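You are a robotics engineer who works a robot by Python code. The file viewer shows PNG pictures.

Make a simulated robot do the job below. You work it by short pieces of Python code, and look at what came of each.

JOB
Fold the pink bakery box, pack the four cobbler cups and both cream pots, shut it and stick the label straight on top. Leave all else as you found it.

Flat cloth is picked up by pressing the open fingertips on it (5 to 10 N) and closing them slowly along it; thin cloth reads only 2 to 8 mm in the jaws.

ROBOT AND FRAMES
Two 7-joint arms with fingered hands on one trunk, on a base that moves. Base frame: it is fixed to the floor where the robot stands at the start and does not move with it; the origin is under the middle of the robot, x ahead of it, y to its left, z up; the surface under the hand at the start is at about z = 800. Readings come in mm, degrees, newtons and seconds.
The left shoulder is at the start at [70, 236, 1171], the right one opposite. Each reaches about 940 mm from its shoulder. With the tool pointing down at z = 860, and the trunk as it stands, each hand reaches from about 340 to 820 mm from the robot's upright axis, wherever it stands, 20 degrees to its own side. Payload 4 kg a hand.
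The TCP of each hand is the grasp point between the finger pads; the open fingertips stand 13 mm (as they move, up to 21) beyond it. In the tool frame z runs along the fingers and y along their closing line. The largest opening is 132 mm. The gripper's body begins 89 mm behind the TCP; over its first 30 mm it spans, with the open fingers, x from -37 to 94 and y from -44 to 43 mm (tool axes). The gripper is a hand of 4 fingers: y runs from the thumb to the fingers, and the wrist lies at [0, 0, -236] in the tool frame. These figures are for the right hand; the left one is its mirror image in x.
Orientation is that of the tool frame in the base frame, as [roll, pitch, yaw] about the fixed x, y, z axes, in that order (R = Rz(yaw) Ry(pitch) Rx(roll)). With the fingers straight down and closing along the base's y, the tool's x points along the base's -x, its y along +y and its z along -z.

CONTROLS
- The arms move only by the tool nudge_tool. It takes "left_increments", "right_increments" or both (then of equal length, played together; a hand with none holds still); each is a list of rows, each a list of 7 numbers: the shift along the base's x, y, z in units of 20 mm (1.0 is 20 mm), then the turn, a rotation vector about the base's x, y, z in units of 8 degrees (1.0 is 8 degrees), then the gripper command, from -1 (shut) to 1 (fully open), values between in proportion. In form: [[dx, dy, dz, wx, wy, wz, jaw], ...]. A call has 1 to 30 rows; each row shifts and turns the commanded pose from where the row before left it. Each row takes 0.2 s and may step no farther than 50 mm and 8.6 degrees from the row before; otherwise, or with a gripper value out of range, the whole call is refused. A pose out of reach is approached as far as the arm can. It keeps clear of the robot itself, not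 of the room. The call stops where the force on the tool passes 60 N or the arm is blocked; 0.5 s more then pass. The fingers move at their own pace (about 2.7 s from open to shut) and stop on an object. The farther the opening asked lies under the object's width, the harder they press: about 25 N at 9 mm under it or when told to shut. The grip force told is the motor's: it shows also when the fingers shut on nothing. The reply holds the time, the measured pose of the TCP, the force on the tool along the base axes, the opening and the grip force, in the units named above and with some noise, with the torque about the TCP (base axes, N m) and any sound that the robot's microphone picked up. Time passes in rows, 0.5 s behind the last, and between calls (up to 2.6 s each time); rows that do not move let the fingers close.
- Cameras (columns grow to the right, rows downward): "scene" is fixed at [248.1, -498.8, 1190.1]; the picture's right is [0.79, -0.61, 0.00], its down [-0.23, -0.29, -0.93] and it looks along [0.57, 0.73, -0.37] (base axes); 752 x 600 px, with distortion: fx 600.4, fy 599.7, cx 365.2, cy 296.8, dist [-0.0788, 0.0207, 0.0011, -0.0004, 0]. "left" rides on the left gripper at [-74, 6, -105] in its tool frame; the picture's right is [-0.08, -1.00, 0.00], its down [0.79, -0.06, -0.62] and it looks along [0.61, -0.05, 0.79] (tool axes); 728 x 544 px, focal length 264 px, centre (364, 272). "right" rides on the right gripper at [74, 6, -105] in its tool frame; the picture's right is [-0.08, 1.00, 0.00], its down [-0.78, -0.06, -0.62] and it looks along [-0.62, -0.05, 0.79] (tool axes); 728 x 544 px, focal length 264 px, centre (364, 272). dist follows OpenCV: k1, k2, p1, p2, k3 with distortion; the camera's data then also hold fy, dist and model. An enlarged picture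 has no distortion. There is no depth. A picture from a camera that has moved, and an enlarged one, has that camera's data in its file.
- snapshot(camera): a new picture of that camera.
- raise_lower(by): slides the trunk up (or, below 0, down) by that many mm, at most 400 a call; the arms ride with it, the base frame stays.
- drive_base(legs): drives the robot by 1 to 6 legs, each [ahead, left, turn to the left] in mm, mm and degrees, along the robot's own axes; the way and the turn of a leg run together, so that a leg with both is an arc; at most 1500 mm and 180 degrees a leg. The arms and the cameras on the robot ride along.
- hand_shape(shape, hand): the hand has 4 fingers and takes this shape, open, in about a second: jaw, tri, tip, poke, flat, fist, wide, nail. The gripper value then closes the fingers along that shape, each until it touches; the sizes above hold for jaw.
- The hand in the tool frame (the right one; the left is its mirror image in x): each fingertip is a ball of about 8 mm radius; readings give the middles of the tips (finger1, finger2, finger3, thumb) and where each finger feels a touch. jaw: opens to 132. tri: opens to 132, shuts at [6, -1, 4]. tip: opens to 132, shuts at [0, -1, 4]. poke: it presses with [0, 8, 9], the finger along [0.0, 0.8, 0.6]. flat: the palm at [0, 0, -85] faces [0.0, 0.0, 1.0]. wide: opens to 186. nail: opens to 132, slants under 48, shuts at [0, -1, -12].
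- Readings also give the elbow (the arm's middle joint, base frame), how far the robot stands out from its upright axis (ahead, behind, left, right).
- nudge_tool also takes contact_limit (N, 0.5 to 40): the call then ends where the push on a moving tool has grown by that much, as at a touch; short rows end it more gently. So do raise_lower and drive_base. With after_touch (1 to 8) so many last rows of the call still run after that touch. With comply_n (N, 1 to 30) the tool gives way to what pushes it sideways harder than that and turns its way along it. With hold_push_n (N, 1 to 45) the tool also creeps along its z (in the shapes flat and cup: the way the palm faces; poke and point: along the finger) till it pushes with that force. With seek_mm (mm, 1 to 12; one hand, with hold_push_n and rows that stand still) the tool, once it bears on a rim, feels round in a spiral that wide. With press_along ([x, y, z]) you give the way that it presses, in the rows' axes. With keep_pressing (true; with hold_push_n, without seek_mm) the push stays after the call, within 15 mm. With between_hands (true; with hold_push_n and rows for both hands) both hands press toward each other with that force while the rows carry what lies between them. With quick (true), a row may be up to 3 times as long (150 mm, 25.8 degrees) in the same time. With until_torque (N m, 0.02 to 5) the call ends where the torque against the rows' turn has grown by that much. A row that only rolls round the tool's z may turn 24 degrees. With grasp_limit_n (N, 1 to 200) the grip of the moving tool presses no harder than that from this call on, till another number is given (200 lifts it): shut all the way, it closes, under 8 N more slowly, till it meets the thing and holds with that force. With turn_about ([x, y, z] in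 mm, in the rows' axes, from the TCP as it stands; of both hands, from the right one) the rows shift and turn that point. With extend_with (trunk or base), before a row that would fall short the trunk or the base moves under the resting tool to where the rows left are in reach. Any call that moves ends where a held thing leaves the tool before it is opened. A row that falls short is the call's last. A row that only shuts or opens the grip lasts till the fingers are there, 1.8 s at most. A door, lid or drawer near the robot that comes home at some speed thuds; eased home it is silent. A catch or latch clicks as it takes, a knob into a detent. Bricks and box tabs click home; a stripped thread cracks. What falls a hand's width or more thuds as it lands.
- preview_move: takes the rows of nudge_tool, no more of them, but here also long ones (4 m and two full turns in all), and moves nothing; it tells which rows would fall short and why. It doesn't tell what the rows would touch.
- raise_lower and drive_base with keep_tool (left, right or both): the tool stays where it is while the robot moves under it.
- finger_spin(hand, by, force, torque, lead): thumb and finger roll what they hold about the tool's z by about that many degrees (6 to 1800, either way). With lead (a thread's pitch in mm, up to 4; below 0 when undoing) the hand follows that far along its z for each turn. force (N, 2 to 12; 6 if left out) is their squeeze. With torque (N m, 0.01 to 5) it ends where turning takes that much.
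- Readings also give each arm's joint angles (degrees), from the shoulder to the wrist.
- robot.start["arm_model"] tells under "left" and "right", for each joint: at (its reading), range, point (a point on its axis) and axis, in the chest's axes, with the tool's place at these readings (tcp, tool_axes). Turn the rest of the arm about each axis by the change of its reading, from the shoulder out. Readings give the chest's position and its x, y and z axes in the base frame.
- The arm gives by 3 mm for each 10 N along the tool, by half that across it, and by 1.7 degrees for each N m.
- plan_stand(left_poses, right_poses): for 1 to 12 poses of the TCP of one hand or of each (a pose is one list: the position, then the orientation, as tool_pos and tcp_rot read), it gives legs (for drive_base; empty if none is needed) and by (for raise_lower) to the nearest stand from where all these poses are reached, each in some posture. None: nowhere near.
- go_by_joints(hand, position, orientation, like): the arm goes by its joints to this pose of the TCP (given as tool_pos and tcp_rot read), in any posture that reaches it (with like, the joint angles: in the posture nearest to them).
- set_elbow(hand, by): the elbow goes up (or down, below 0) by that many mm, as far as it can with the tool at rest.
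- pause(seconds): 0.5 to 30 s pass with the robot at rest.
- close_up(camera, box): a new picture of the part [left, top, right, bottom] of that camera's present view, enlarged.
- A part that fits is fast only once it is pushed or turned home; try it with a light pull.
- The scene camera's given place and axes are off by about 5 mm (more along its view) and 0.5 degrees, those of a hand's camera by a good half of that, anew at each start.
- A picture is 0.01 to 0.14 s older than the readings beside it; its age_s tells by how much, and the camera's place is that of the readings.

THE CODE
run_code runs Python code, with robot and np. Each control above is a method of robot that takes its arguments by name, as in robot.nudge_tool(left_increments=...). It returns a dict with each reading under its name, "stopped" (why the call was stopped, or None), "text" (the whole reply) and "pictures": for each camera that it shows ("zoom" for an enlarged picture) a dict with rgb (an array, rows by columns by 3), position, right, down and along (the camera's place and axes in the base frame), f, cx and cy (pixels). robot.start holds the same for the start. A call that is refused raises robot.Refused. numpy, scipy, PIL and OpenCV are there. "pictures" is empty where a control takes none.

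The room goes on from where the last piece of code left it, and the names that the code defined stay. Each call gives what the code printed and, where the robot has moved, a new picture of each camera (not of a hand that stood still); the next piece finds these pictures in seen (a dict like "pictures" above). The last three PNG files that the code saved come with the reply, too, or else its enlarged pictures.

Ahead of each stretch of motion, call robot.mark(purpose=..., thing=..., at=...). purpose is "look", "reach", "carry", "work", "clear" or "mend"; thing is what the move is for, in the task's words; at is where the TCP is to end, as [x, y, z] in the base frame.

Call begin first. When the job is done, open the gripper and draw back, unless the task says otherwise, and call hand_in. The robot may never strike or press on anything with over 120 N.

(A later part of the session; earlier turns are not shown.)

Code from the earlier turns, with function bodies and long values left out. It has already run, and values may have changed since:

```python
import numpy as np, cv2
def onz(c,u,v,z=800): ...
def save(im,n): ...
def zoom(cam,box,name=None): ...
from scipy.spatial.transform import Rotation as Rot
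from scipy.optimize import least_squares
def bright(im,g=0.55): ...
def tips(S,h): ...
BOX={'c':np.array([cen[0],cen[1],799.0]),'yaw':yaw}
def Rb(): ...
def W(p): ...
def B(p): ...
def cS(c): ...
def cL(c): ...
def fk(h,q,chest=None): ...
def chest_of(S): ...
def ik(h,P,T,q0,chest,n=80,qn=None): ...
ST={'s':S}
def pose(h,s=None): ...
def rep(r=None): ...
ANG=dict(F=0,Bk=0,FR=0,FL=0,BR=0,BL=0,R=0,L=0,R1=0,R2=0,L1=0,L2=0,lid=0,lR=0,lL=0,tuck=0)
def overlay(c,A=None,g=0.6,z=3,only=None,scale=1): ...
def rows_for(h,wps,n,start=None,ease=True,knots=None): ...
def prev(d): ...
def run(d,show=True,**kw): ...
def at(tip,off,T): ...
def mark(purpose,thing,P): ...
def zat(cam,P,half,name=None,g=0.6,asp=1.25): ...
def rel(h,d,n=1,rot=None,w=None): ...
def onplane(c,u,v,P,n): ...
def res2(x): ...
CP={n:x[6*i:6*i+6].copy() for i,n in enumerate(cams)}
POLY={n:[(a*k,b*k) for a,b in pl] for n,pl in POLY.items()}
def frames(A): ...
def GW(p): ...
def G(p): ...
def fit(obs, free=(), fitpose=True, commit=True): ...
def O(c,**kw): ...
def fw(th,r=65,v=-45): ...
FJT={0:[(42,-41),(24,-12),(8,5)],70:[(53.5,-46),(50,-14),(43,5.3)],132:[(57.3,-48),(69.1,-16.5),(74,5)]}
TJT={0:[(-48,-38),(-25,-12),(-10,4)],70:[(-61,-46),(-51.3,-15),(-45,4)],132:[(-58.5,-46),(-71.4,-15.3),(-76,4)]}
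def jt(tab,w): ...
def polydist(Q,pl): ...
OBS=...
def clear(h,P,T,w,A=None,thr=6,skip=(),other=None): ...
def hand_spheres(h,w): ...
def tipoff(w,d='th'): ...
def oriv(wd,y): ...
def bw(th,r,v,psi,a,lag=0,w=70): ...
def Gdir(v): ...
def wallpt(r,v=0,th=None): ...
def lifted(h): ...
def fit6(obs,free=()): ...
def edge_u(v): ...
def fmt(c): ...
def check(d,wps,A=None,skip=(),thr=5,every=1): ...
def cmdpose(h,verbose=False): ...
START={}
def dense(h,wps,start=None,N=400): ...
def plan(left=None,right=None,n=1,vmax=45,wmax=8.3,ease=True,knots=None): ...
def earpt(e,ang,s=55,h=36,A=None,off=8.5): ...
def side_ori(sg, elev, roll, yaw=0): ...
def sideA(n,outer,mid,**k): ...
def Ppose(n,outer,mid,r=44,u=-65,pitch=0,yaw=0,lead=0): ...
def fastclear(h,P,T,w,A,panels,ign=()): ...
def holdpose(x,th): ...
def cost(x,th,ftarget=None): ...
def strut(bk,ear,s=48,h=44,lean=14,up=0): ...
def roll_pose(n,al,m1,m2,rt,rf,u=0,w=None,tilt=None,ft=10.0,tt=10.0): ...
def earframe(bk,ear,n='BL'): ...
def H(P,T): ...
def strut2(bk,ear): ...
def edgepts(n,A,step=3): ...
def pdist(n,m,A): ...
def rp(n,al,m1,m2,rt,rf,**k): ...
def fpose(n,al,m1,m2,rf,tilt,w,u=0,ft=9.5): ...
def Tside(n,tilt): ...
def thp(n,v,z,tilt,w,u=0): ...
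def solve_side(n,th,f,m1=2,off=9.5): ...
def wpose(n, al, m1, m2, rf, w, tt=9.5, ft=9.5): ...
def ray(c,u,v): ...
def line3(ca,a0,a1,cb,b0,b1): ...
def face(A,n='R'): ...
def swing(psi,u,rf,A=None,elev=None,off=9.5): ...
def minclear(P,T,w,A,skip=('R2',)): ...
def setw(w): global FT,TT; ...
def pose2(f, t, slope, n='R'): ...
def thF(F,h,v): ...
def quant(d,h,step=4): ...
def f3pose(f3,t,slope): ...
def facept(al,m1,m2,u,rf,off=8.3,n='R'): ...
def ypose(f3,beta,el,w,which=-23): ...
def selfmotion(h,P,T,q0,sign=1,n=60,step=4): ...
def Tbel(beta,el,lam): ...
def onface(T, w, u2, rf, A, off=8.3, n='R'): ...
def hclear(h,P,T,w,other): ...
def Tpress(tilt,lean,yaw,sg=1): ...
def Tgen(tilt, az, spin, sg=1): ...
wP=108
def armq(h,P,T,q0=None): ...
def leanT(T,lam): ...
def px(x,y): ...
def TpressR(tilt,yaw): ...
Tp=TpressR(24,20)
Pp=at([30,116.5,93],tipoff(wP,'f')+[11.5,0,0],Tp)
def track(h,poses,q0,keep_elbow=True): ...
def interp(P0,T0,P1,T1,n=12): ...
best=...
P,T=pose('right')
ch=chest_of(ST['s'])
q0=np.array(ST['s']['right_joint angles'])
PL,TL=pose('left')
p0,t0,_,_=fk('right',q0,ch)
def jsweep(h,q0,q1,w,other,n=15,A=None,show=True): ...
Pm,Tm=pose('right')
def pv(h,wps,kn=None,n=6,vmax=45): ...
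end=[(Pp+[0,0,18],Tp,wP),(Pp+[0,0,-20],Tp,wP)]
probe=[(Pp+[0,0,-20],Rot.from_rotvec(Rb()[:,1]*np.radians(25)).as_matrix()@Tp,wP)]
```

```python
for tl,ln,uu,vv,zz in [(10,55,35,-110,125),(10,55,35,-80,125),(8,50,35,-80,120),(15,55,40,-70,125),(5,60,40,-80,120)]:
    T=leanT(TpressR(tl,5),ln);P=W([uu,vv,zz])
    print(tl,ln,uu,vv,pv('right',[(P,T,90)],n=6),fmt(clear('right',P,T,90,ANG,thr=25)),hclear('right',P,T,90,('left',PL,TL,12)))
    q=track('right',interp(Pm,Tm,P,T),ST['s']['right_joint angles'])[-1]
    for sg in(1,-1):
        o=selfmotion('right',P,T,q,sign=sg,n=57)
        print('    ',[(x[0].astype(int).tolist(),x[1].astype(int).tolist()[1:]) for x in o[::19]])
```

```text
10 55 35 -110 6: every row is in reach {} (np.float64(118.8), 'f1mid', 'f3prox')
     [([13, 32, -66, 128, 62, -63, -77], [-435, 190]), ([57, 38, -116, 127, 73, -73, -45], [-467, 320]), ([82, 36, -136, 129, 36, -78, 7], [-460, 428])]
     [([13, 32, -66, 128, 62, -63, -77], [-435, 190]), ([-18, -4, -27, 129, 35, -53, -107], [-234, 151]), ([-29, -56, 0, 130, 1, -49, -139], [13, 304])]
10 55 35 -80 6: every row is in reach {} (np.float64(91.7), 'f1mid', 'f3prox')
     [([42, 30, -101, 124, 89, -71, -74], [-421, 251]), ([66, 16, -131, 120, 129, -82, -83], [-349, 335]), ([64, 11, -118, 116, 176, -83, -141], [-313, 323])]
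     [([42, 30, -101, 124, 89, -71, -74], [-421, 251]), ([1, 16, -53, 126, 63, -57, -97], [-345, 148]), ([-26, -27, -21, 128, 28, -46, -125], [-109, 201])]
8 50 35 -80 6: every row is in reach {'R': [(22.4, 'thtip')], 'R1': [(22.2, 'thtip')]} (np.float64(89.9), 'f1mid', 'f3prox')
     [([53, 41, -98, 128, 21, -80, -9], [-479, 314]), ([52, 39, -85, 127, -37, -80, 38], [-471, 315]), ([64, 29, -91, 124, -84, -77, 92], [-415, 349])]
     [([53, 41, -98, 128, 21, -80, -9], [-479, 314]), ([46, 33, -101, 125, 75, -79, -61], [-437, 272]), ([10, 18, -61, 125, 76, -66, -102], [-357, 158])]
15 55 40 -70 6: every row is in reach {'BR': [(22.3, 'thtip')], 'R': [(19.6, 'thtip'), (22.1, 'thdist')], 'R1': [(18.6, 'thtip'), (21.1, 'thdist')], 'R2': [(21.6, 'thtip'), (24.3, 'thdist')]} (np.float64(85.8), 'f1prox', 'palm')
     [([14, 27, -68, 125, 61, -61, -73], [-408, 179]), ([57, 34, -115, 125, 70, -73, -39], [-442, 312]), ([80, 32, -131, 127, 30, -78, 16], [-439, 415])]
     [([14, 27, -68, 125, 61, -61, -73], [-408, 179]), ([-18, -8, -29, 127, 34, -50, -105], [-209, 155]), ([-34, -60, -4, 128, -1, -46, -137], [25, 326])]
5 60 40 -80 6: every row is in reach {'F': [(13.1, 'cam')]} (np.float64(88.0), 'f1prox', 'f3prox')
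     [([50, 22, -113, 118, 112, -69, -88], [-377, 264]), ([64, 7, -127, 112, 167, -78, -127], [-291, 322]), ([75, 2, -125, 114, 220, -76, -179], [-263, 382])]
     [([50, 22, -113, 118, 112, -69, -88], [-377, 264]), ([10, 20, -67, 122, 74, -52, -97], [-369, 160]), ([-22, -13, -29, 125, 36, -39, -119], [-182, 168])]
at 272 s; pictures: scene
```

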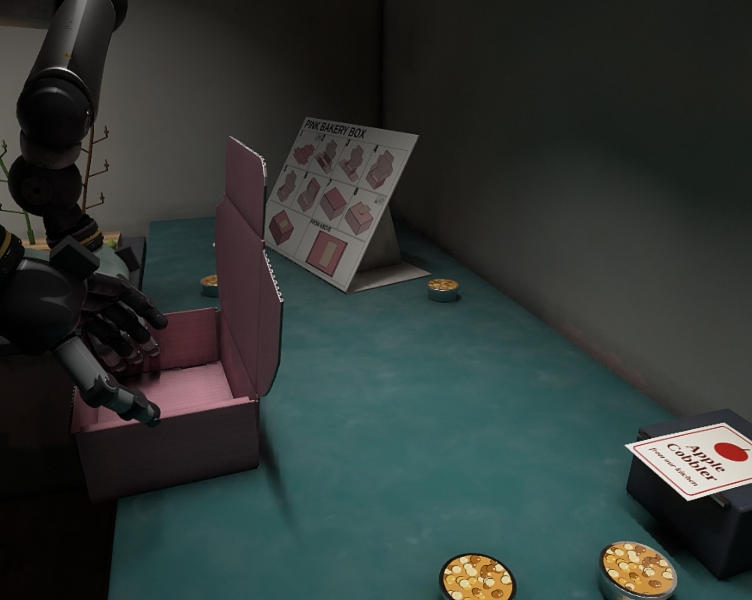

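```python
for tl,ln,uu,vv,zz in [(20,55,45,-110,125),(25,55,45,-110,125),(25,50,45,-110,120),(20,50,45,-120,120),(30,52,45,-100,125),(18,52,45,-130,125)]:
    T=leanT(TpressR(tl,0),ln);P=W([uu,vv,zz])
    q=ik('right',P,T,[-15,0,-15,130,10,-60,-70],ch,n=11)[0]
    for sg in(1,-1):
        o=selfmotion('right',P,T,q,sign=sg,n=61)
        if o[8][1][1]<o[0][1][1]: best=o
    print(tl,ln,uu,vv,pv('right',[(P,T,90)],n=8)[:110],fmt(clear('right',P,T,90,ANG,thr=15)))
    print('    ',[(x[0][[1,3,4,5]].astype(int).tolist(),x[1].astype(int).tolist()[1:]) for x in best[::12]])
```

```text
20 55 45 -110 8: right hand would fall short: row 1, 2, 3, 4, 5, 6, 7, 8 (row 1: the arm would meet the robot's body; short  {}
     [([3, 129, -9, -55], [-284, 147]), ([32, 129, 6, -54], [-443, 183]), ([49, 129, 18, -56], [-517, 259]), ([53, 129, 25, -58], [-532, 334]), ([46, 129, 32, -60], [-506, 418]), ([26, 128, 38, -64], [-414, 518])]
25 55 45 -110 8: right hand would fall short: row 1, 2, 3, 4, 5, 6, 7, 8 (row 1: the arm would meet the robot's body; short  {}
     [([1, 129, -21, -52], [-276, 147]), ([31, 129, -2, -50], [-440, 181]), ([49, 129, 12, -51], [-521, 257]), ([55, 129, 23, -52], [-540, 328]), ([49, 128, 33, -55], [-520, 404]), ([30, 128, 45, -59], [-438, 497])]
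25 50 45 -110 8: right hand would fall short: row 1, 2, 3, 4, 5, 6, 7, 8 (row 1: the arm would meet the robot's body; short  {}
     [([-4, 128, -37, -58], [-254, 144]), ([27, 128, -22, -54], [-425, 174]), ([49, 128, -8, -52], [-520, 256]), ([56, 128, 2, -51], [-545, 333]), ([53, 128, 11, -52], [-534, 410]), ([37, 128, 23, -54], [-469, 504])]
20 50 45 -120 8: right hand would fall short: row 1, 2, 3, 4, 5, 6, 7, 8 (row 1: the arm would meet the robot's body; short  {}
     [([-2, 128, -28, -61], [-263, 144]), ([29, 129, -19, -57], [-431, 177]), ([49, 129, -8, -56], [-522, 261]), ([56, 129, -1, -55], [-545, 339]), ([52, 129, 7, -56], [-532, 419]), ([35, 129, 16, -57], [-462, 517])]
30 52 45 -100 8: right hand would fall short: row 1, 2, 3, 4, 5, 6, 7, 8 (row 1: the arm would meet the robot's body; short  {}
     [([-3, 128, -36, -53], [-257, 145]), ([28, 128, -17, -49], [-426, 174]), ([49, 128, -1, -48], [-519, 253]), ([56, 128, 11, -49], [-544, 327]), ([52, 128, 22, -50], [-532, 401]), ([36, 128, 36, -53], [-465, 491])]
18 52 45 -130 8: right hand would fall short: row 1, 2, 3, 4, 5, 6, 7, 8 (row 1: the arm would meet the robot's body; short  {}
     [([1, 130, -22, -59], [-280, 145]), ([32, 130, -11, -57], [-446, 184]), ([51, 130, -1, -57], [-529, 268]), ([57, 130, 7, -57], [-549, 344]), ([52, 130, 13, -58], [-533, 422]), ([35, 130, 22, -59], [-459, 521])]
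at 272 s; pictures: scene
```

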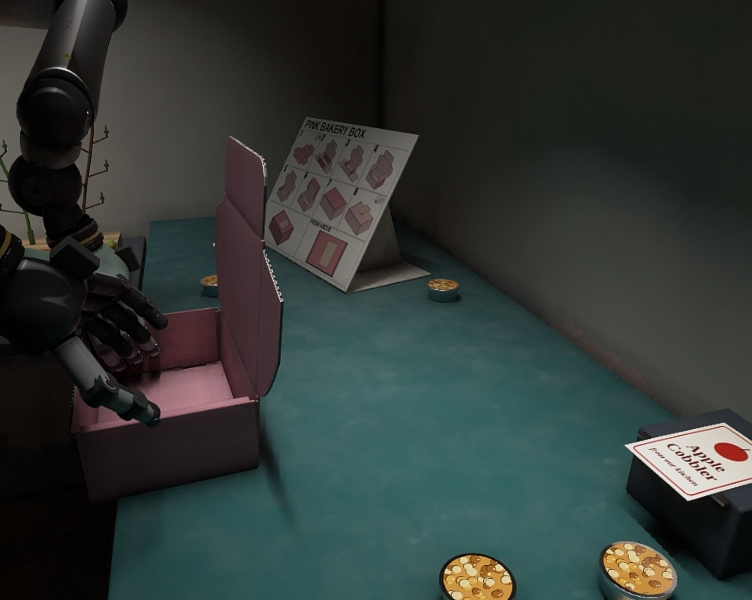

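```python
def WP(tl,ln,uu,vv,zz,yaw=5,w=90): return (W([uu,vv,zz]),leanT(TpressR(tl,yaw),ln),w)
def pv2(h,wps,n):
    R=rows_for(h,wps,n,start=None,ease=False)[0] if False else None
    START[h]=cmdpose(h);R=rows_for(h,wps,n,ease=False)[0]
    return robot.preview_move(**{h+'_increments':R})['text'].split('\n')[0][:130]
cands={'a':[WP(8,52,25,-110,125),WP(28,45,30,-80,128)],
'b':[WP(6,54,25,-110,125),WP(20,52,35,-100,125),WP(38,30,20,-40,130)],
'c':[WP(8,50,25,-100,120),WP(35,35,20,-60,130)],
'd':[WP(4,50,15,-110,125),WP(25,50,25,-110,125),WP(42,25,10,-60,135)],
'e':[WP(2,48,10,-115,125),WP(30,40,10,-100,125)]}
for k,v in cands.items(): print(k,pv2('right',v+end,24),'|',pv2('right',v+end+probe,28))
```

```text
a every row is in reach | every row is in reach
b every row is in reach | every row is in reach
c right hand would fall short: row 11 (row 11: the arm would meet the robot's body; short by 5.0 mm and 3.0 degrees; another posture | every row is in reach
d every row is in reach | every row is in reach
e every row is in reach | every row is in reach
at 272 s; pictures: scene
```

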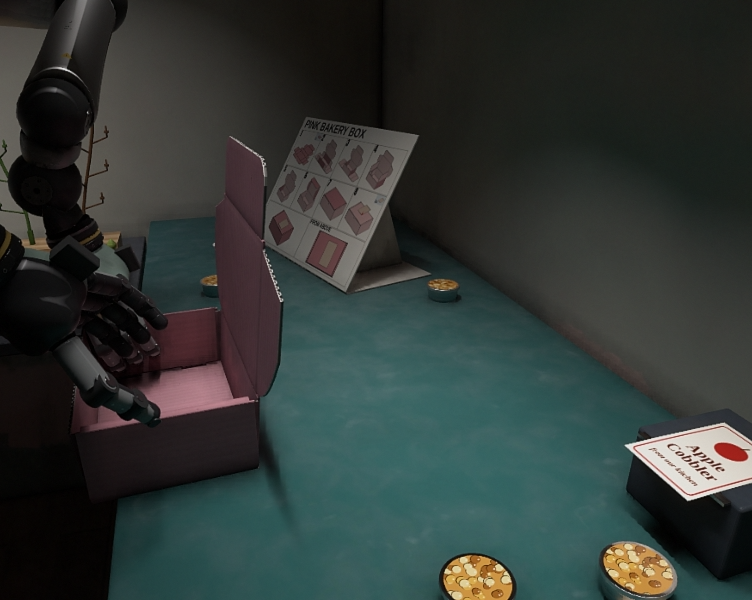

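```python
ANG.update(L1=63,L2=117)
Pp=at([30,116,93],tipoff(wP,'f')+[11.5,0,0],Tp)
Rw=cands['a']+[(Pp+Rb()@[0,-12,22],Tp,wP),(Pp+[0,0,3],Tp,wP)]
kn=[4,4.5,6.5,2.5]
d=quant(plan(right=Rw,knots=kn,n=20),'right');n=len(d['right_increments'])
t=robot.preview_move(**d)['text'];print(t)
w=90;worst=99
for i,((P,T),row) in enumerate(zip(rows_for('right',Rw,n,knots=kn)[1],d['right_increments'])):
    w+=np.clip((row[6]+1)*66-w,-9.5,9.5)
    c=clear('right',P,T,w,ANG,thr=9);hc=hclear('right',P,T,w,('left',PL,TL,12));worst=min(worst,hc[0])
    if c or hc[0]<18: print(i,{k:(v[0][0],str(v[0][1])) for k,v in c.items()},hc)
if 'every row is in reach' in t and worst>7:
    mark('reach','top of the left side wall',Pp)
    r=run(d);print(G(np.array(r['right_elbow'])),B(tips(r,'right')))
    z=zat('left',W([-20,117,82]),28,'z1.png',g=0.45)
```

```text
every row is in reach
right fingertips at the last pose, as now bent (base frame): [[472.0, 210.0, 892.0], [490.0, 196.0, 893.0], [509.0, 182.0, 893.0], [432.0, 116.0, 849.0]]
10 {'R1': (7.0, 'thtip')} (np.float64(85.4), 'f1tip', 'f3prox')
16 {} (np.float64(15.7), 'f1mid', 'block')
17 {} (np.float64(13.6), 'f1prox', 'block')
18 {'L1': (6.4, 'f1tip'), 'L2': (8.7, 'f1tip')} (np.float64(12.9), 'f1prox', 'block')
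19 {'L': (7.1, 'f1tip'), 'L1': (3.4, 'f1tip'), 'L2': (5.7, 'f1tip')} (np.float64(13.7), 'f1prox', 'block')
t 277.0 stopped: None
left B [-25.2 121.5  33.9] z [0.29, -0.0, -0.96] y [-0.0, -1.0, 0.0] F [-0.4  4.6 16.3] w 16.7 g 24.7 q [90, 26, -123, 123, -65, -34, 100]
right B [20.4 56.8 76.7] z [0.14, 0.39, -0.91] y [0.31, 0.86, 0.41] F [ 0.5 -0.5 -0.1] w 107.2 g 0.1 q [56, 19, -69, 99, -76, -28, 78]
    left_touch: [[-23.4, 5.5, 3.4], [0.4, 5.0, 2.7], [22.9, 5.5, 3.1], [0.1, -4.8, -0.1]]
[-297.3 -358.1  311.7] [[ 19.  119.5  97.5]
 [ 40.8 112.1  96.4]
 [ 62.6 104.7  97.2]
 [  0.2   3.   47.4]]
at 277 s; pictures: scene, right, z1.png
```

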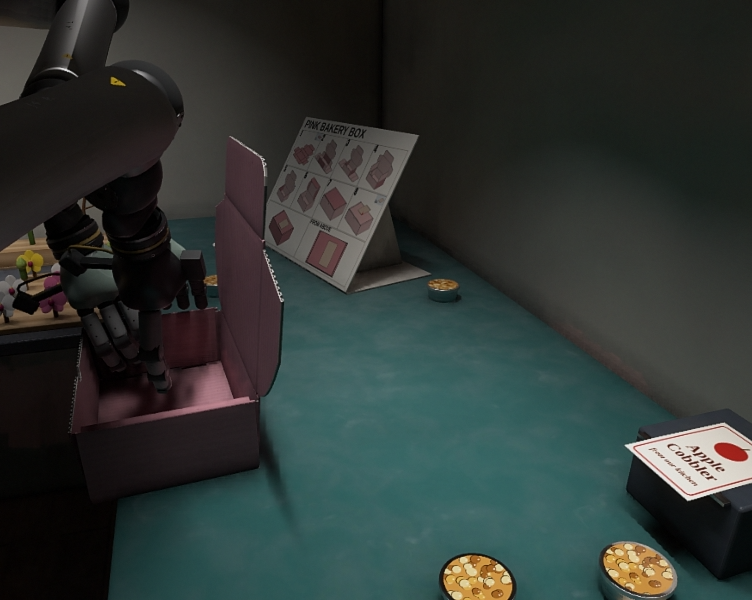

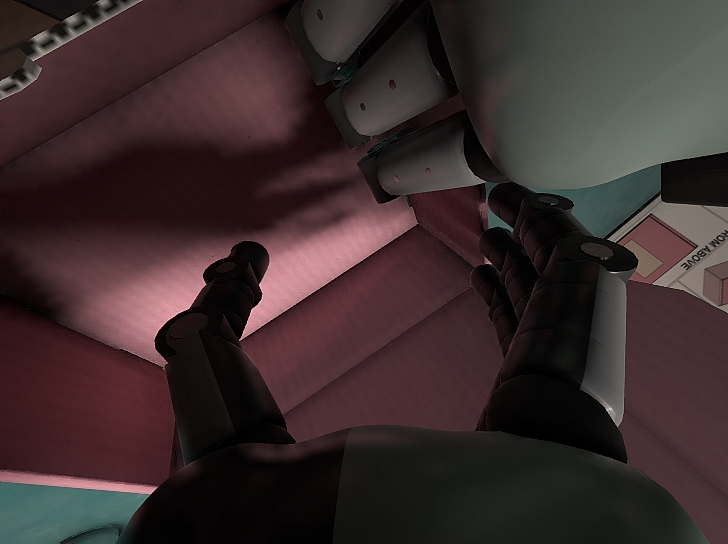

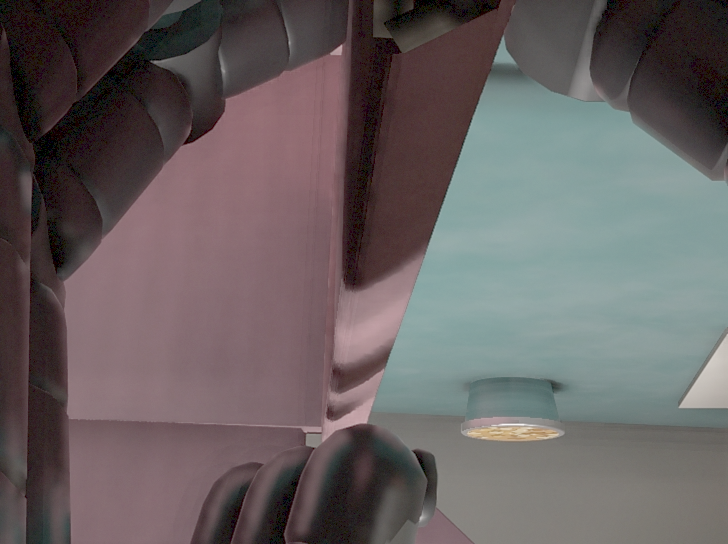

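```python
mark('work','top of the left side wall',Pp+[0,0,-8])
r=run({'left_increments':rel('left',[0,1,3],2)},grasp_limit_n=10,show=False)
r=run({'right_increments':rel('right',[0,-1.5,-6],2)+rel('right',[0,0,0],6)},hold_push_n=28,press_along=[0,0,-1])
print(B(tips(r,'left')),B(tips(r,'right')))
z=zat('left',W([-70,115,68]),28,'z1.png',g=0.45)
```

```text
t 280.0 stopped: None
left B [-26.1 121.3  32.6] z [0.29, 0.0, -0.96] y [0.0, -1.0, -0.0] F [2.6 2.4 4. ] w 12.6 g 10.2 q [90, 26, -123, 123, -65, -34, 100]
right B [20.2 56.7 59.3] z [0.16, 0.45, -0.88] y [0.3, 0.83, 0.48] F [-4.9 -3.4 27.4] w 111.2 g 0.0 q [53, 22, -69, 99, -69, -28, 71]
    left_touch: [[-23.1, 5.3, 5.1], [0.1, 5.1, 4.8], [23.3, 5.5, 4.3], [0.0, -4.2, 1.3]]
    right_touch: [[22.7, 63.4, 8.1], [-0.6, 68.9, 11.4], -, -]
    heard: click, click
[[-46.5 109.7  22. ]
 [-24.6 109.5  28.4]
 [ -2.9 109.5  35.6]
 [-25.3 132.8  31.5]] [[ 18.3 120.2  87.2]
 [ 39.8 112.7  87.3]
 [ 61.6 103.3  84.1]
 [  1.    5.1  25.8]]
at 280 s; pictures: scene, right, left, z1.png
```

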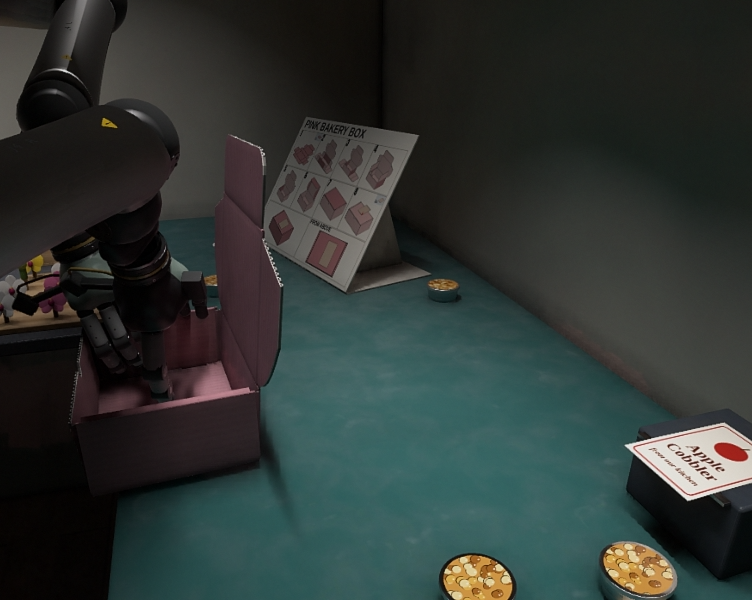

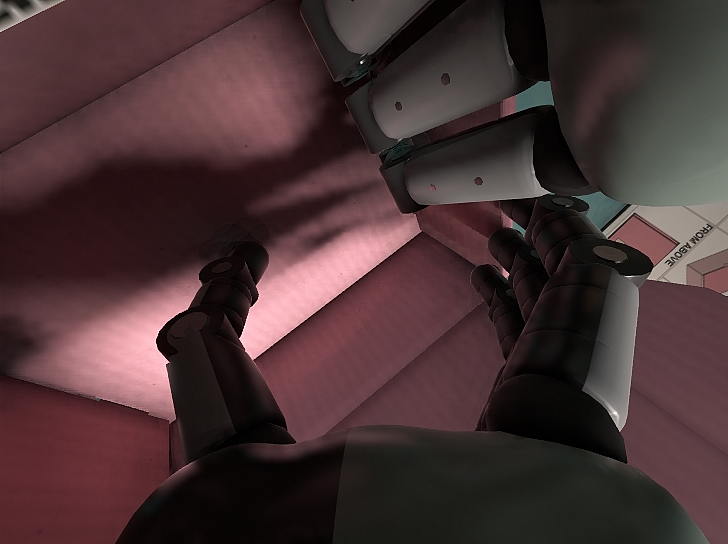

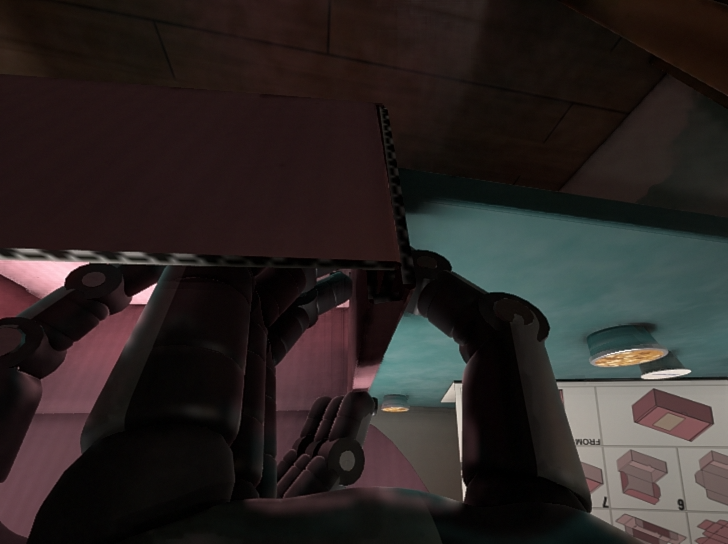

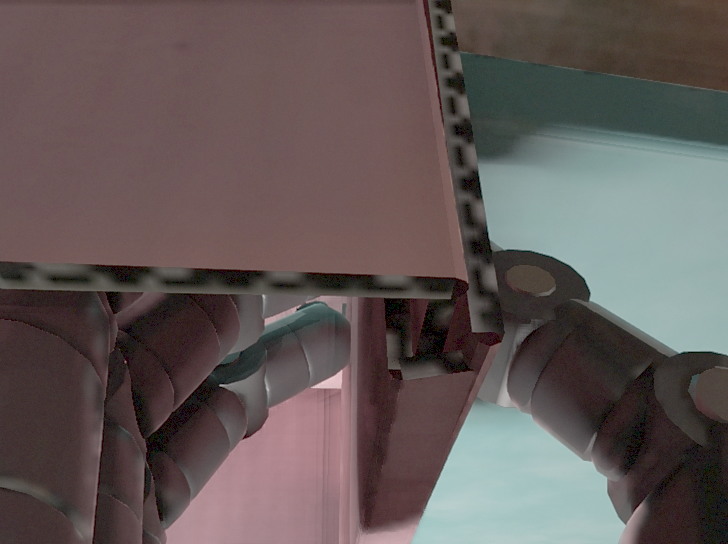

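```python
ANG.update(L=90,L1=90,L2=90)
zc1=zat('scene',OBS['cup1'][0]+[0,0,12],42,'z1.png',g=0.7)
zc3=cL(zoom('left',[575,305,715,410]));save(bright(zc3['rgb'],0.6),'z2.png')
zc2=zat('scene',OBS['cup2'][0]+[0,0,12],42,'z3.png',g=0.7)
```

```text
at 280 s; pictures: z1.png, z2.png, z3.png
```

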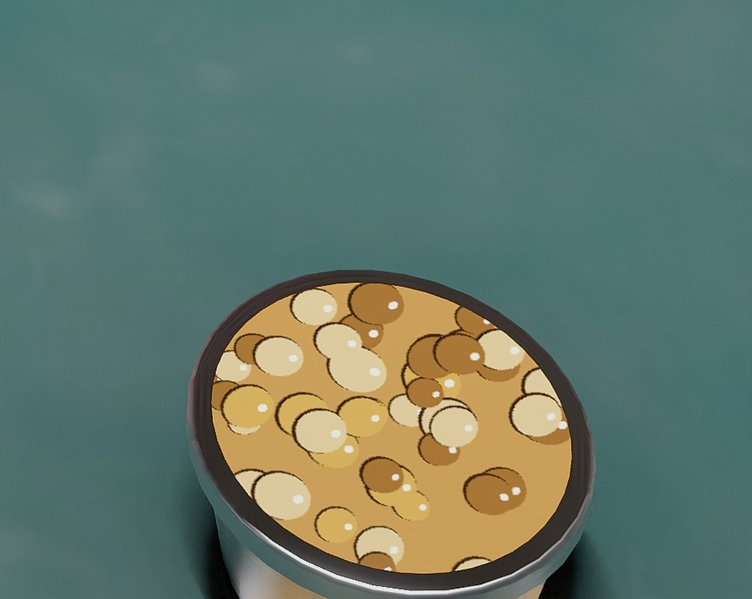

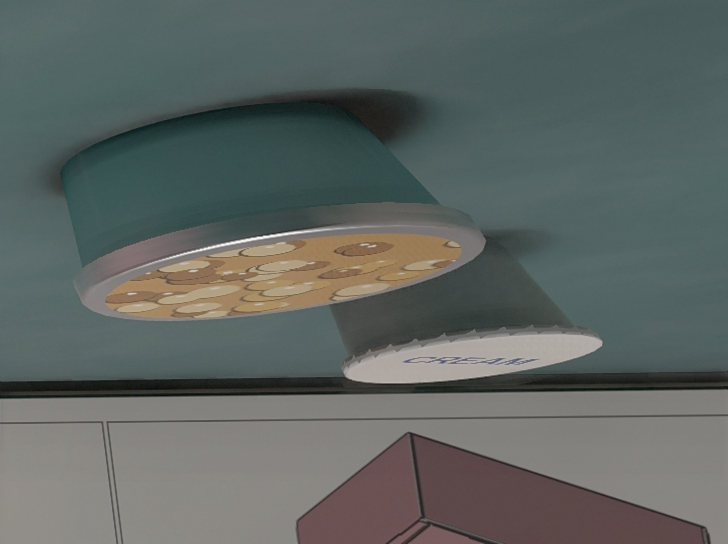

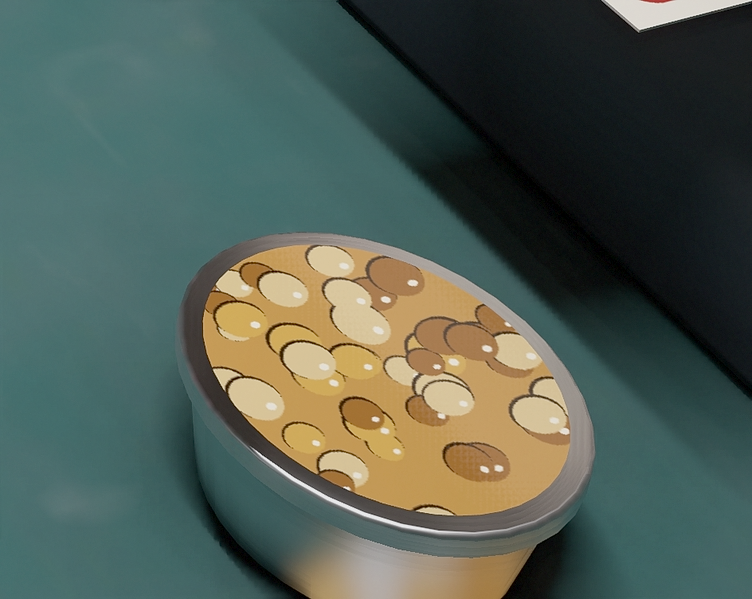

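```python
import inspect
s=robot.snapshot(camera='scene')['pictures']['scene'];l=robot.snapshot(camera='left')['pictures']['left'];r_=robot.snapshot(camera='right')['pictures']['right']
save(overlay(cS(s),scale=2),'s.png');save(bright(l['rgb'],0.7),'l.png');save(bright(r_['rgb'],0.7),'r.png')
rep()
print(CP,OBS,ANG,BOX)
```

```text
t 280.0 stopped: None
left B [-26.1 121.3  32.6] z [0.29, 0.0, -0.96] y [0.0, -1.0, -0.0] F [2.6 2.4 4. ] w 12.6 g 10.2 q [90, 26, -123, 123, -65, -34, 100]
right B [20.2 56.7 59.3] z [0.16, 0.45, -0.88] y [0.3, 0.83, 0.48] F [-4.9 -3.4 27.4] w 111.2 g 0.0 q [53, 22, -69, 99, -69, -28, 71]
    left_touch: [[-23.1, 5.3, 5.1], [0.1, 5.1, 4.8], [23.3, 5.5, 4.3], [0.0, -4.2, 1.3]]
    right_touch: [[22.7, 63.4, 8.1], [-0.6, 68.9, 11.4], -, -]
    heard: click, click
{'scene': array([-1.2,  1.9,  9.3, -0. ,  0.4,  0.1]), 'right': array([-1.3,  0.3, -1.8,  0. ,  0.1,  0.3]), 'left': array([-1. ,  0.2,  6.5,  0. ,  0.2,  0. ])} {'cup1': (array([ 517.7, -281.6,  800. ]), 32, 28), 'cup2': (array([ 620.9, -354.1,  800. ]), 32, 28), 'cup3': (array([648. , 447.5, 800. ]), 32, 28), 'cup4': (array([947.4, 191.9, 800. ]), 32, 28), 'pot1': (array([719.1, 515.6, 800. ]), 25, 28), 'pot2': (array([745.2, 634.6, 800. ]), 25, 28)} {'F': np.float64(85.8420746427702), 'Bk': 84, 'FR': 90, 'FL': 90, 'BR': 90, 'BL': 90, 'R': 90, 'L': 90, 'R1': 90, 'R2': 90, 'L1': 90, 'L2': 90, 'lid': np.float64(-0.22575093504360677), 'lR': 0, 'lL': 0, 'tuck': 0} {'c': array([424.6, 106.2, 800. ]), 'yaw': np.float64(-15.943795208120111)}
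at 280 s; pictures: s.png, l.png, r.png
```

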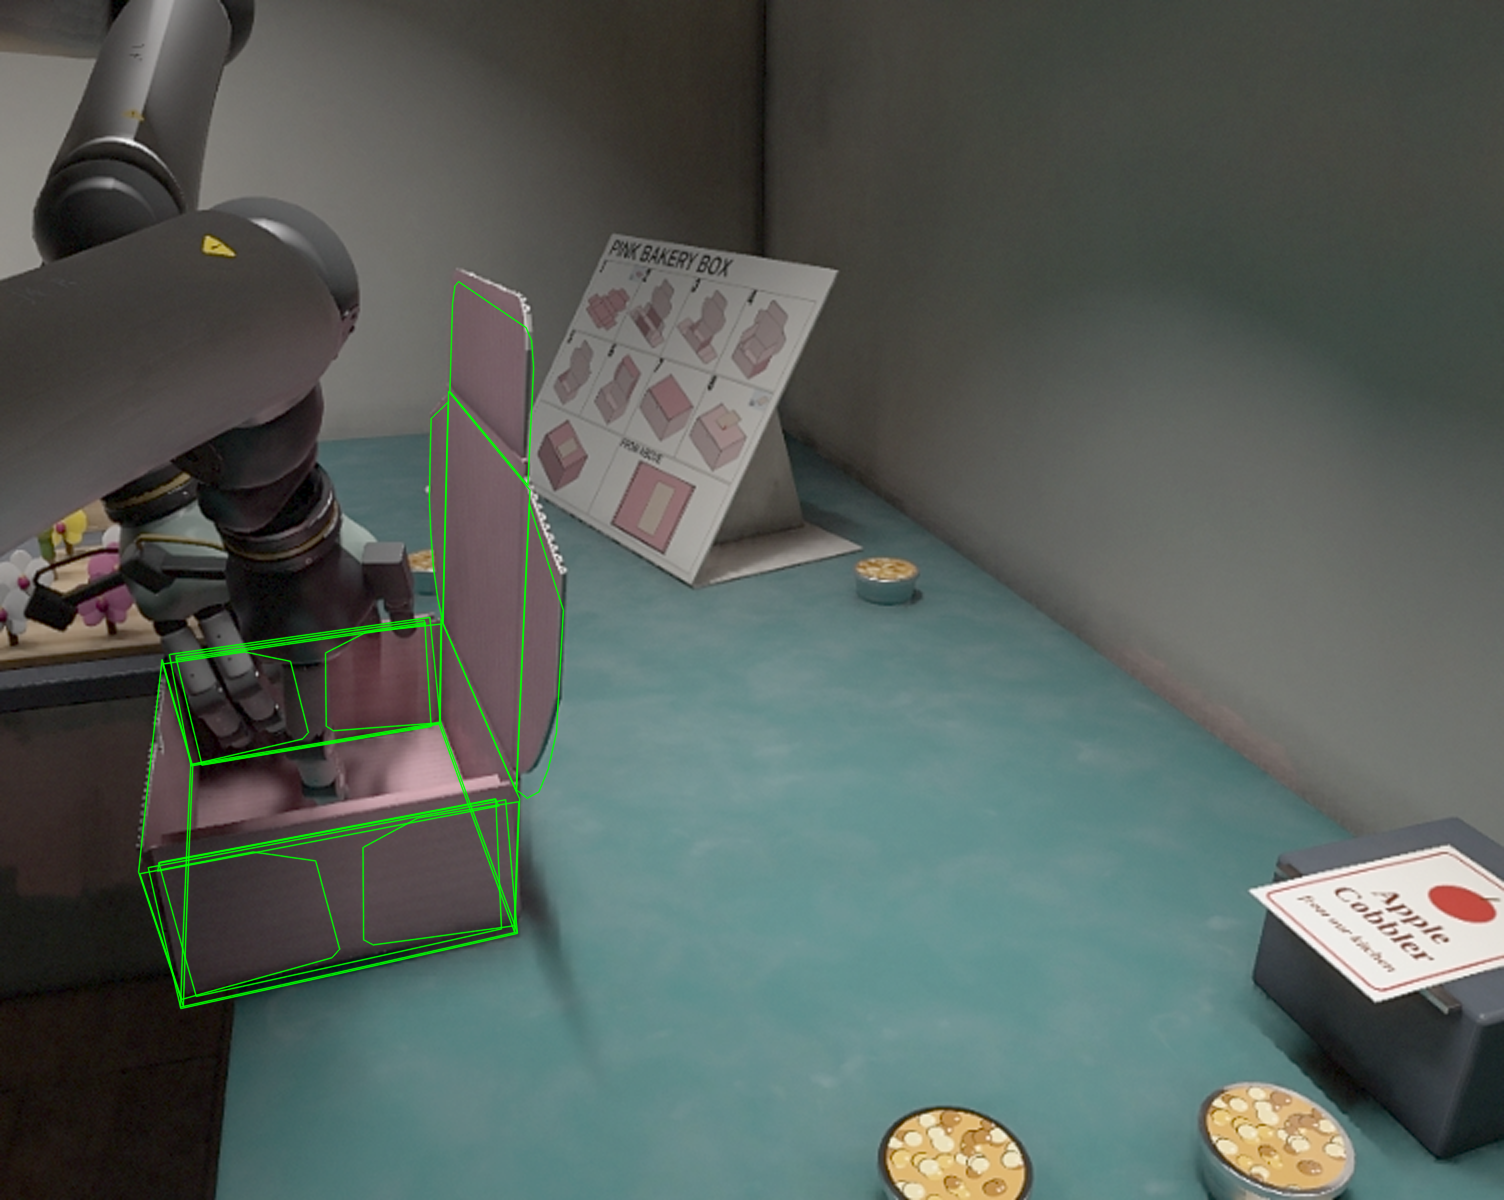

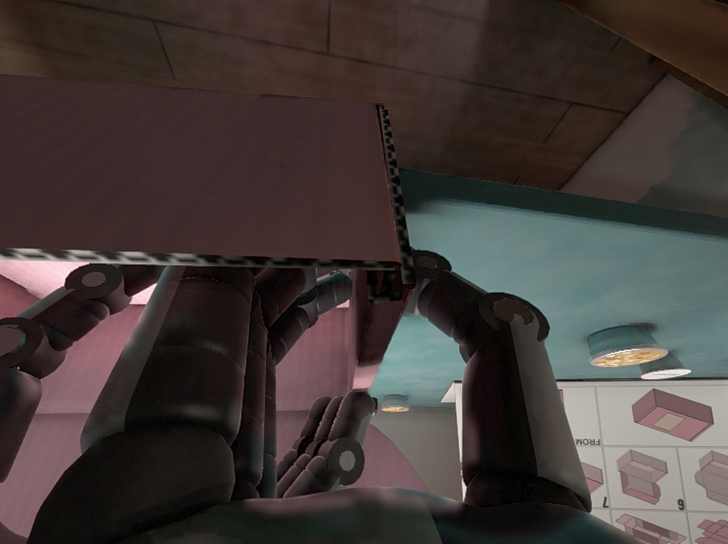

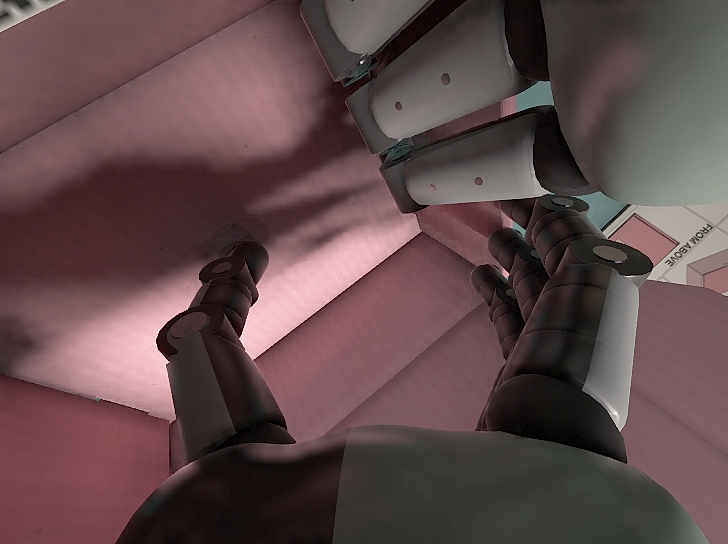

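```python
z=zoom('scene',[255,110,425,300]);save(bright(z['rgb'],0.7),'card.png')
save(bright(zc1['rgb'],0.8),'c1.png');save(bright(zc3['rgb'],0.8),'c3.png')
print(zc1['rgb'].shape,zc3['rgb'].shape)
```

```text
(599, 752, 3) (544, 728, 3)
at 280 s; pictures: card.png, c1.png, c3.png
```

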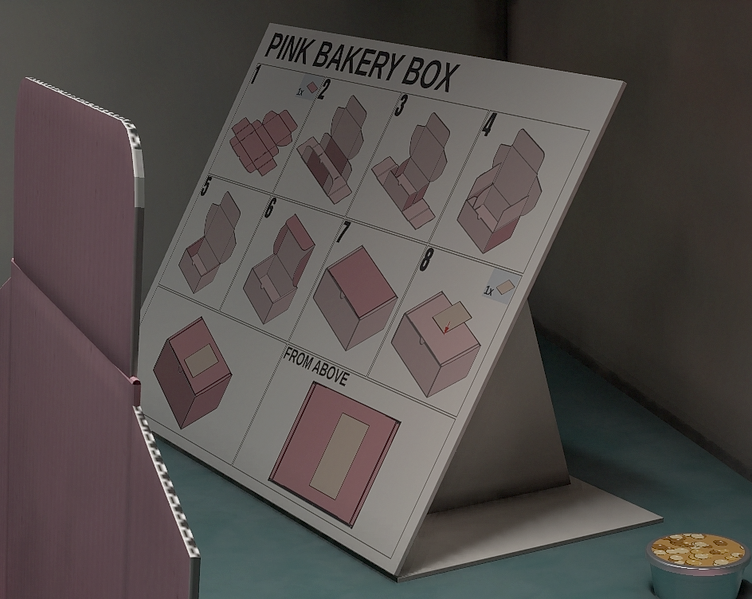

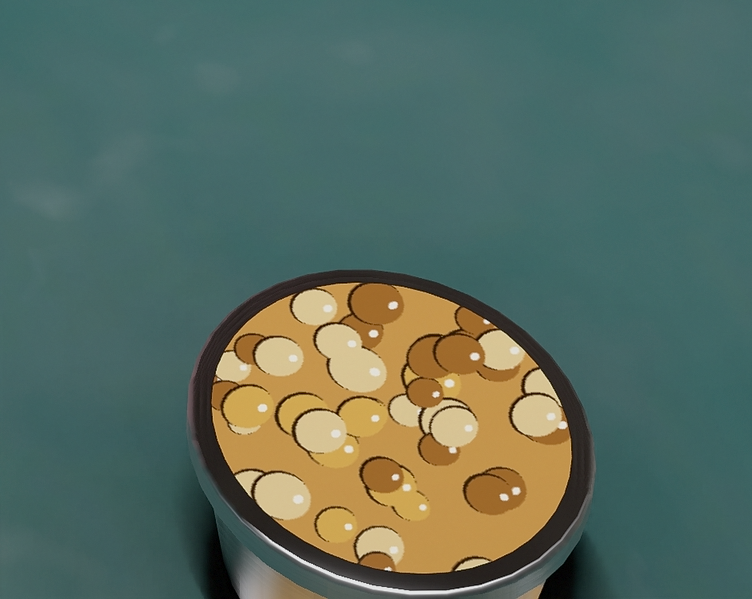

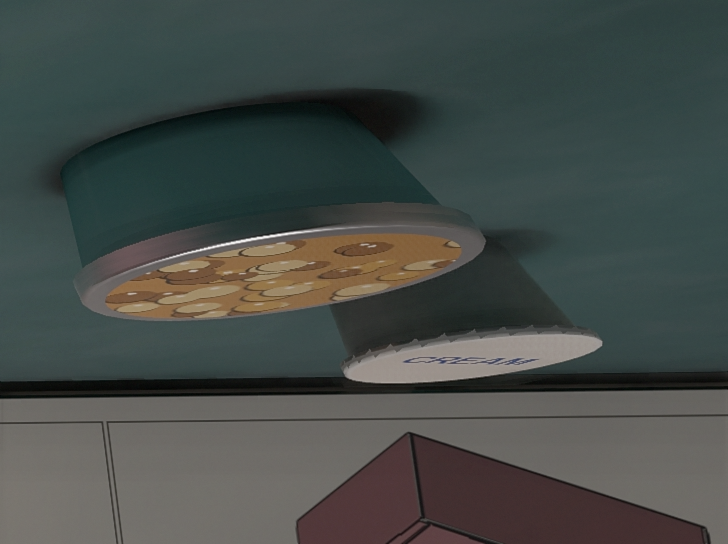

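```python
def circ(c,pts,z):
    P=np.array([onz(c,u,v,800+z) for u,v in pts])[:,:2]
    s=least_squares(lambda x:np.linalg.norm(P-x[:2],axis=1)-x[2],np.r_[P.mean(0),25]);return s.x,np.abs(s.fun).max()
top3=[(77,292),(100,313),(160,321),(250,315),(340,300),(430,275),(484,243),(440,226),(340,224),(250,235),(160,253),(100,272)]
bot3=[(63,170),(100,144),(150,126),(200,113),(250,104),(300,100),(345,108)]
x,e=circ(zc3,bot3,0);print('cup3 bottom',G(np.r_[x[:2],800]),x[2],e)
for z in(22,24,26,28,30):
    x,e=circ(zc3,top3,z);print(z,G(np.r_[x[:2],800]),x[2].round(1),e.round(1))
topp=[(343,373),(370,382),(420,383),(500,375),(570,360),(602,342),(560,333),(480,335),(420,345),(370,357)]
for z in(22,24,26,28,30):
    x,e=circ(zc3,topp,z);print('pot',z,G(np.r_[x[:2],800]),x[2].round(1),e.round(1))
top1=[(192,400),(215,325),(280,280),(350,270),(440,285),(520,330),(575,390),(593,460),(570,530),(510,575),(430,588),(340,573),(260,530),(210,465)]
for z in(24,26,28):
    x,e=circ(zc1,top1,z);print('cup1',z,G(np.r_[x[:2],800]),x[2].round(1),e.round(1))
print(G(zc3['position']))
save(bright(zc2['rgb'],0.8),'c2.png')
zc4=zat('scene',GW([255,252,14]),45,'c4.png',0.8)
```

```text
cup3 bottom [-124.4  368.2    0. ] 23.175269671486532 0.7929124251166719
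22 [-118.   373.7    0. ] 29.9 1.1
24 [-122.9  366.7    0. ] 29.2 1.0
26 [-127.9  359.8    0. ] 28.5 1.0
28 [-132.8  352.8    0. ] 27.8 1.0
30 [-137.7  345.8    0. ] 27.1 1.0
pot 22 [-81.  469.8   0. ] 21.7 1.7
pot 24 [-86.8 460.6   0. ] 21.2 1.7
pot 26 [-92.6 451.4   0. ] 20.7 1.6
pot 28 [-98.4 442.2   0. ] 20.2 1.6
pot 30 [-104.1  433.     0. ] 19.7 1.5
cup1 24 [  38.7 -347.8    0. ] 28.1 0.6
cup1 26 [  37.8 -349.4    0. ] 28.0 0.6
cup1 28 [  36.8 -351.     0. ] 27.8 0.6
[-330.    73.9  108.1]
at 280 s; pictures: c2.png, c4.png
```

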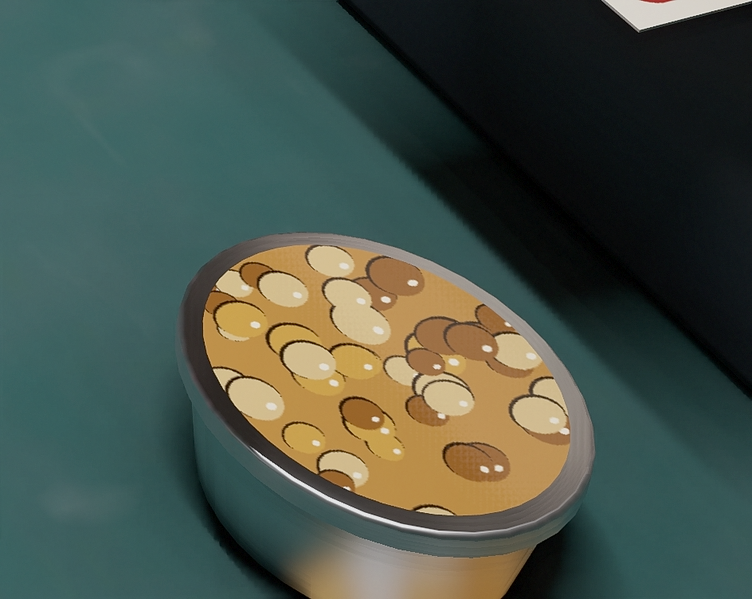

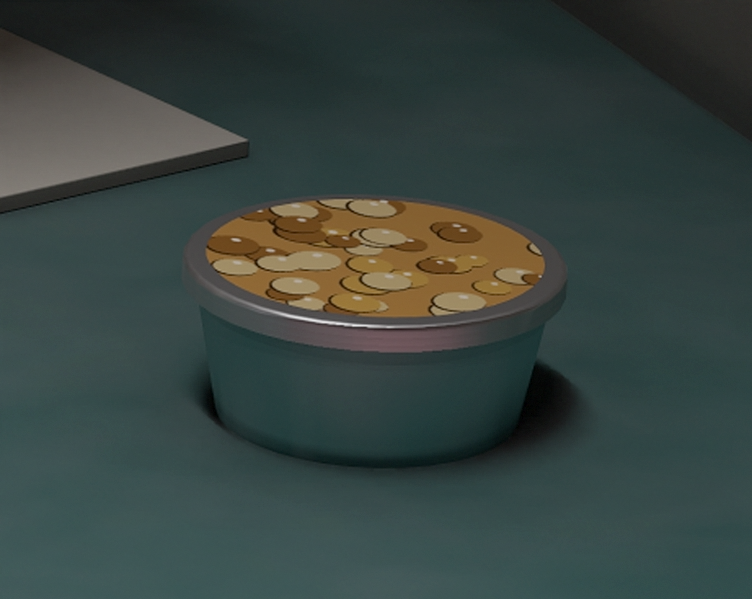

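```python
top4=[(184,262),(200,230),(260,204),(370,194),(480,207),(545,235),(567,268),(545,298),(480,318),(380,327),(280,317),(210,293)]
bot4=[(216,412),(240,440),(300,460),(370,467),(440,462),(495,445),(520,420)]
x,e=circ(zc4,bot4,0);print('cup4 bottom',G(np.r_[x[:2],800]),x[2],e)
for z in(22,24,25,26,28):
    x,e=circ(zc4,top4,z);print(z,G(np.r_[x[:2],800]),x[2].round(1),e.round(1))
top2=[(180,320),(200,270),(250,240),(320,233),(400,248),(490,290),(560,355),(594,440),(575,495),(520,528),(440,532),(350,505),(260,450),(200,385)]
bot2=[(200,480),(215,520),(250,560),(300,590)]
for z in(22,24,25,26,28):
    x,e=circ(zc2,top2,z);print('cup2',z,G(np.r_[x[:2],800]),x[2].round(1),e.round(1))
print([G(onz(zc2,u,v,800)) for u,v in bot2])
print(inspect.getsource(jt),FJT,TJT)
print(POLY['lid'],POLY['tuck'],POLY['lR'],POLY['F'],POLY['Bk'],POLY['R'],POLY['R2'])
```

```text
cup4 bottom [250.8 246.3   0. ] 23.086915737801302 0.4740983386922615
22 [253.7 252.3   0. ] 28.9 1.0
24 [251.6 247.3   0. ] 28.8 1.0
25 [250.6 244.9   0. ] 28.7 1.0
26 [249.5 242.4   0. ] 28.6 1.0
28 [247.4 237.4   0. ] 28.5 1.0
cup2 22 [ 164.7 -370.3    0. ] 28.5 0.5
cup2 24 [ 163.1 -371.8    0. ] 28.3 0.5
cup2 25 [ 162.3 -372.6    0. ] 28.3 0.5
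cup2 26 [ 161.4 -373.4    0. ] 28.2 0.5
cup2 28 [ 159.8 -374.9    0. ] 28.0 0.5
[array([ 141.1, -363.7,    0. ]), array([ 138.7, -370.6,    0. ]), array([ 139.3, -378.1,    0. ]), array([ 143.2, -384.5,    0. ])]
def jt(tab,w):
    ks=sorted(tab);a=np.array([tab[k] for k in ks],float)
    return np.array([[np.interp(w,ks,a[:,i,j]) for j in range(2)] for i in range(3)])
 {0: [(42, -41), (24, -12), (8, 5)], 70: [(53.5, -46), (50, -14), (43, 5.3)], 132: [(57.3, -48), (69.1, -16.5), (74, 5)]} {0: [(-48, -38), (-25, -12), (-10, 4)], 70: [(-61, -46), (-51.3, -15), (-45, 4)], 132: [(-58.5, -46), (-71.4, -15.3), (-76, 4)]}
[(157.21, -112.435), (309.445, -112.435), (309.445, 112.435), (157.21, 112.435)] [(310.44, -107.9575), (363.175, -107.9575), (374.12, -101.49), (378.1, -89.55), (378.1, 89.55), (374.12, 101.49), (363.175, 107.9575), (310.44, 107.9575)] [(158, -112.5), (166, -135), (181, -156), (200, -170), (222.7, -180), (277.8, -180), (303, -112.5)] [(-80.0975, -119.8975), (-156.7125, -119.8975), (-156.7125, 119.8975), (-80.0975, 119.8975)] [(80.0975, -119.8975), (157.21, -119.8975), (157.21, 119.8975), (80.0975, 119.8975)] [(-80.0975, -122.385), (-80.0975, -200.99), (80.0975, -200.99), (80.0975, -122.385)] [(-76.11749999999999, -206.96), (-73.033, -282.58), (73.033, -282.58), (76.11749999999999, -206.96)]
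at 280 s; pictures: none, as the robot has not moved
```

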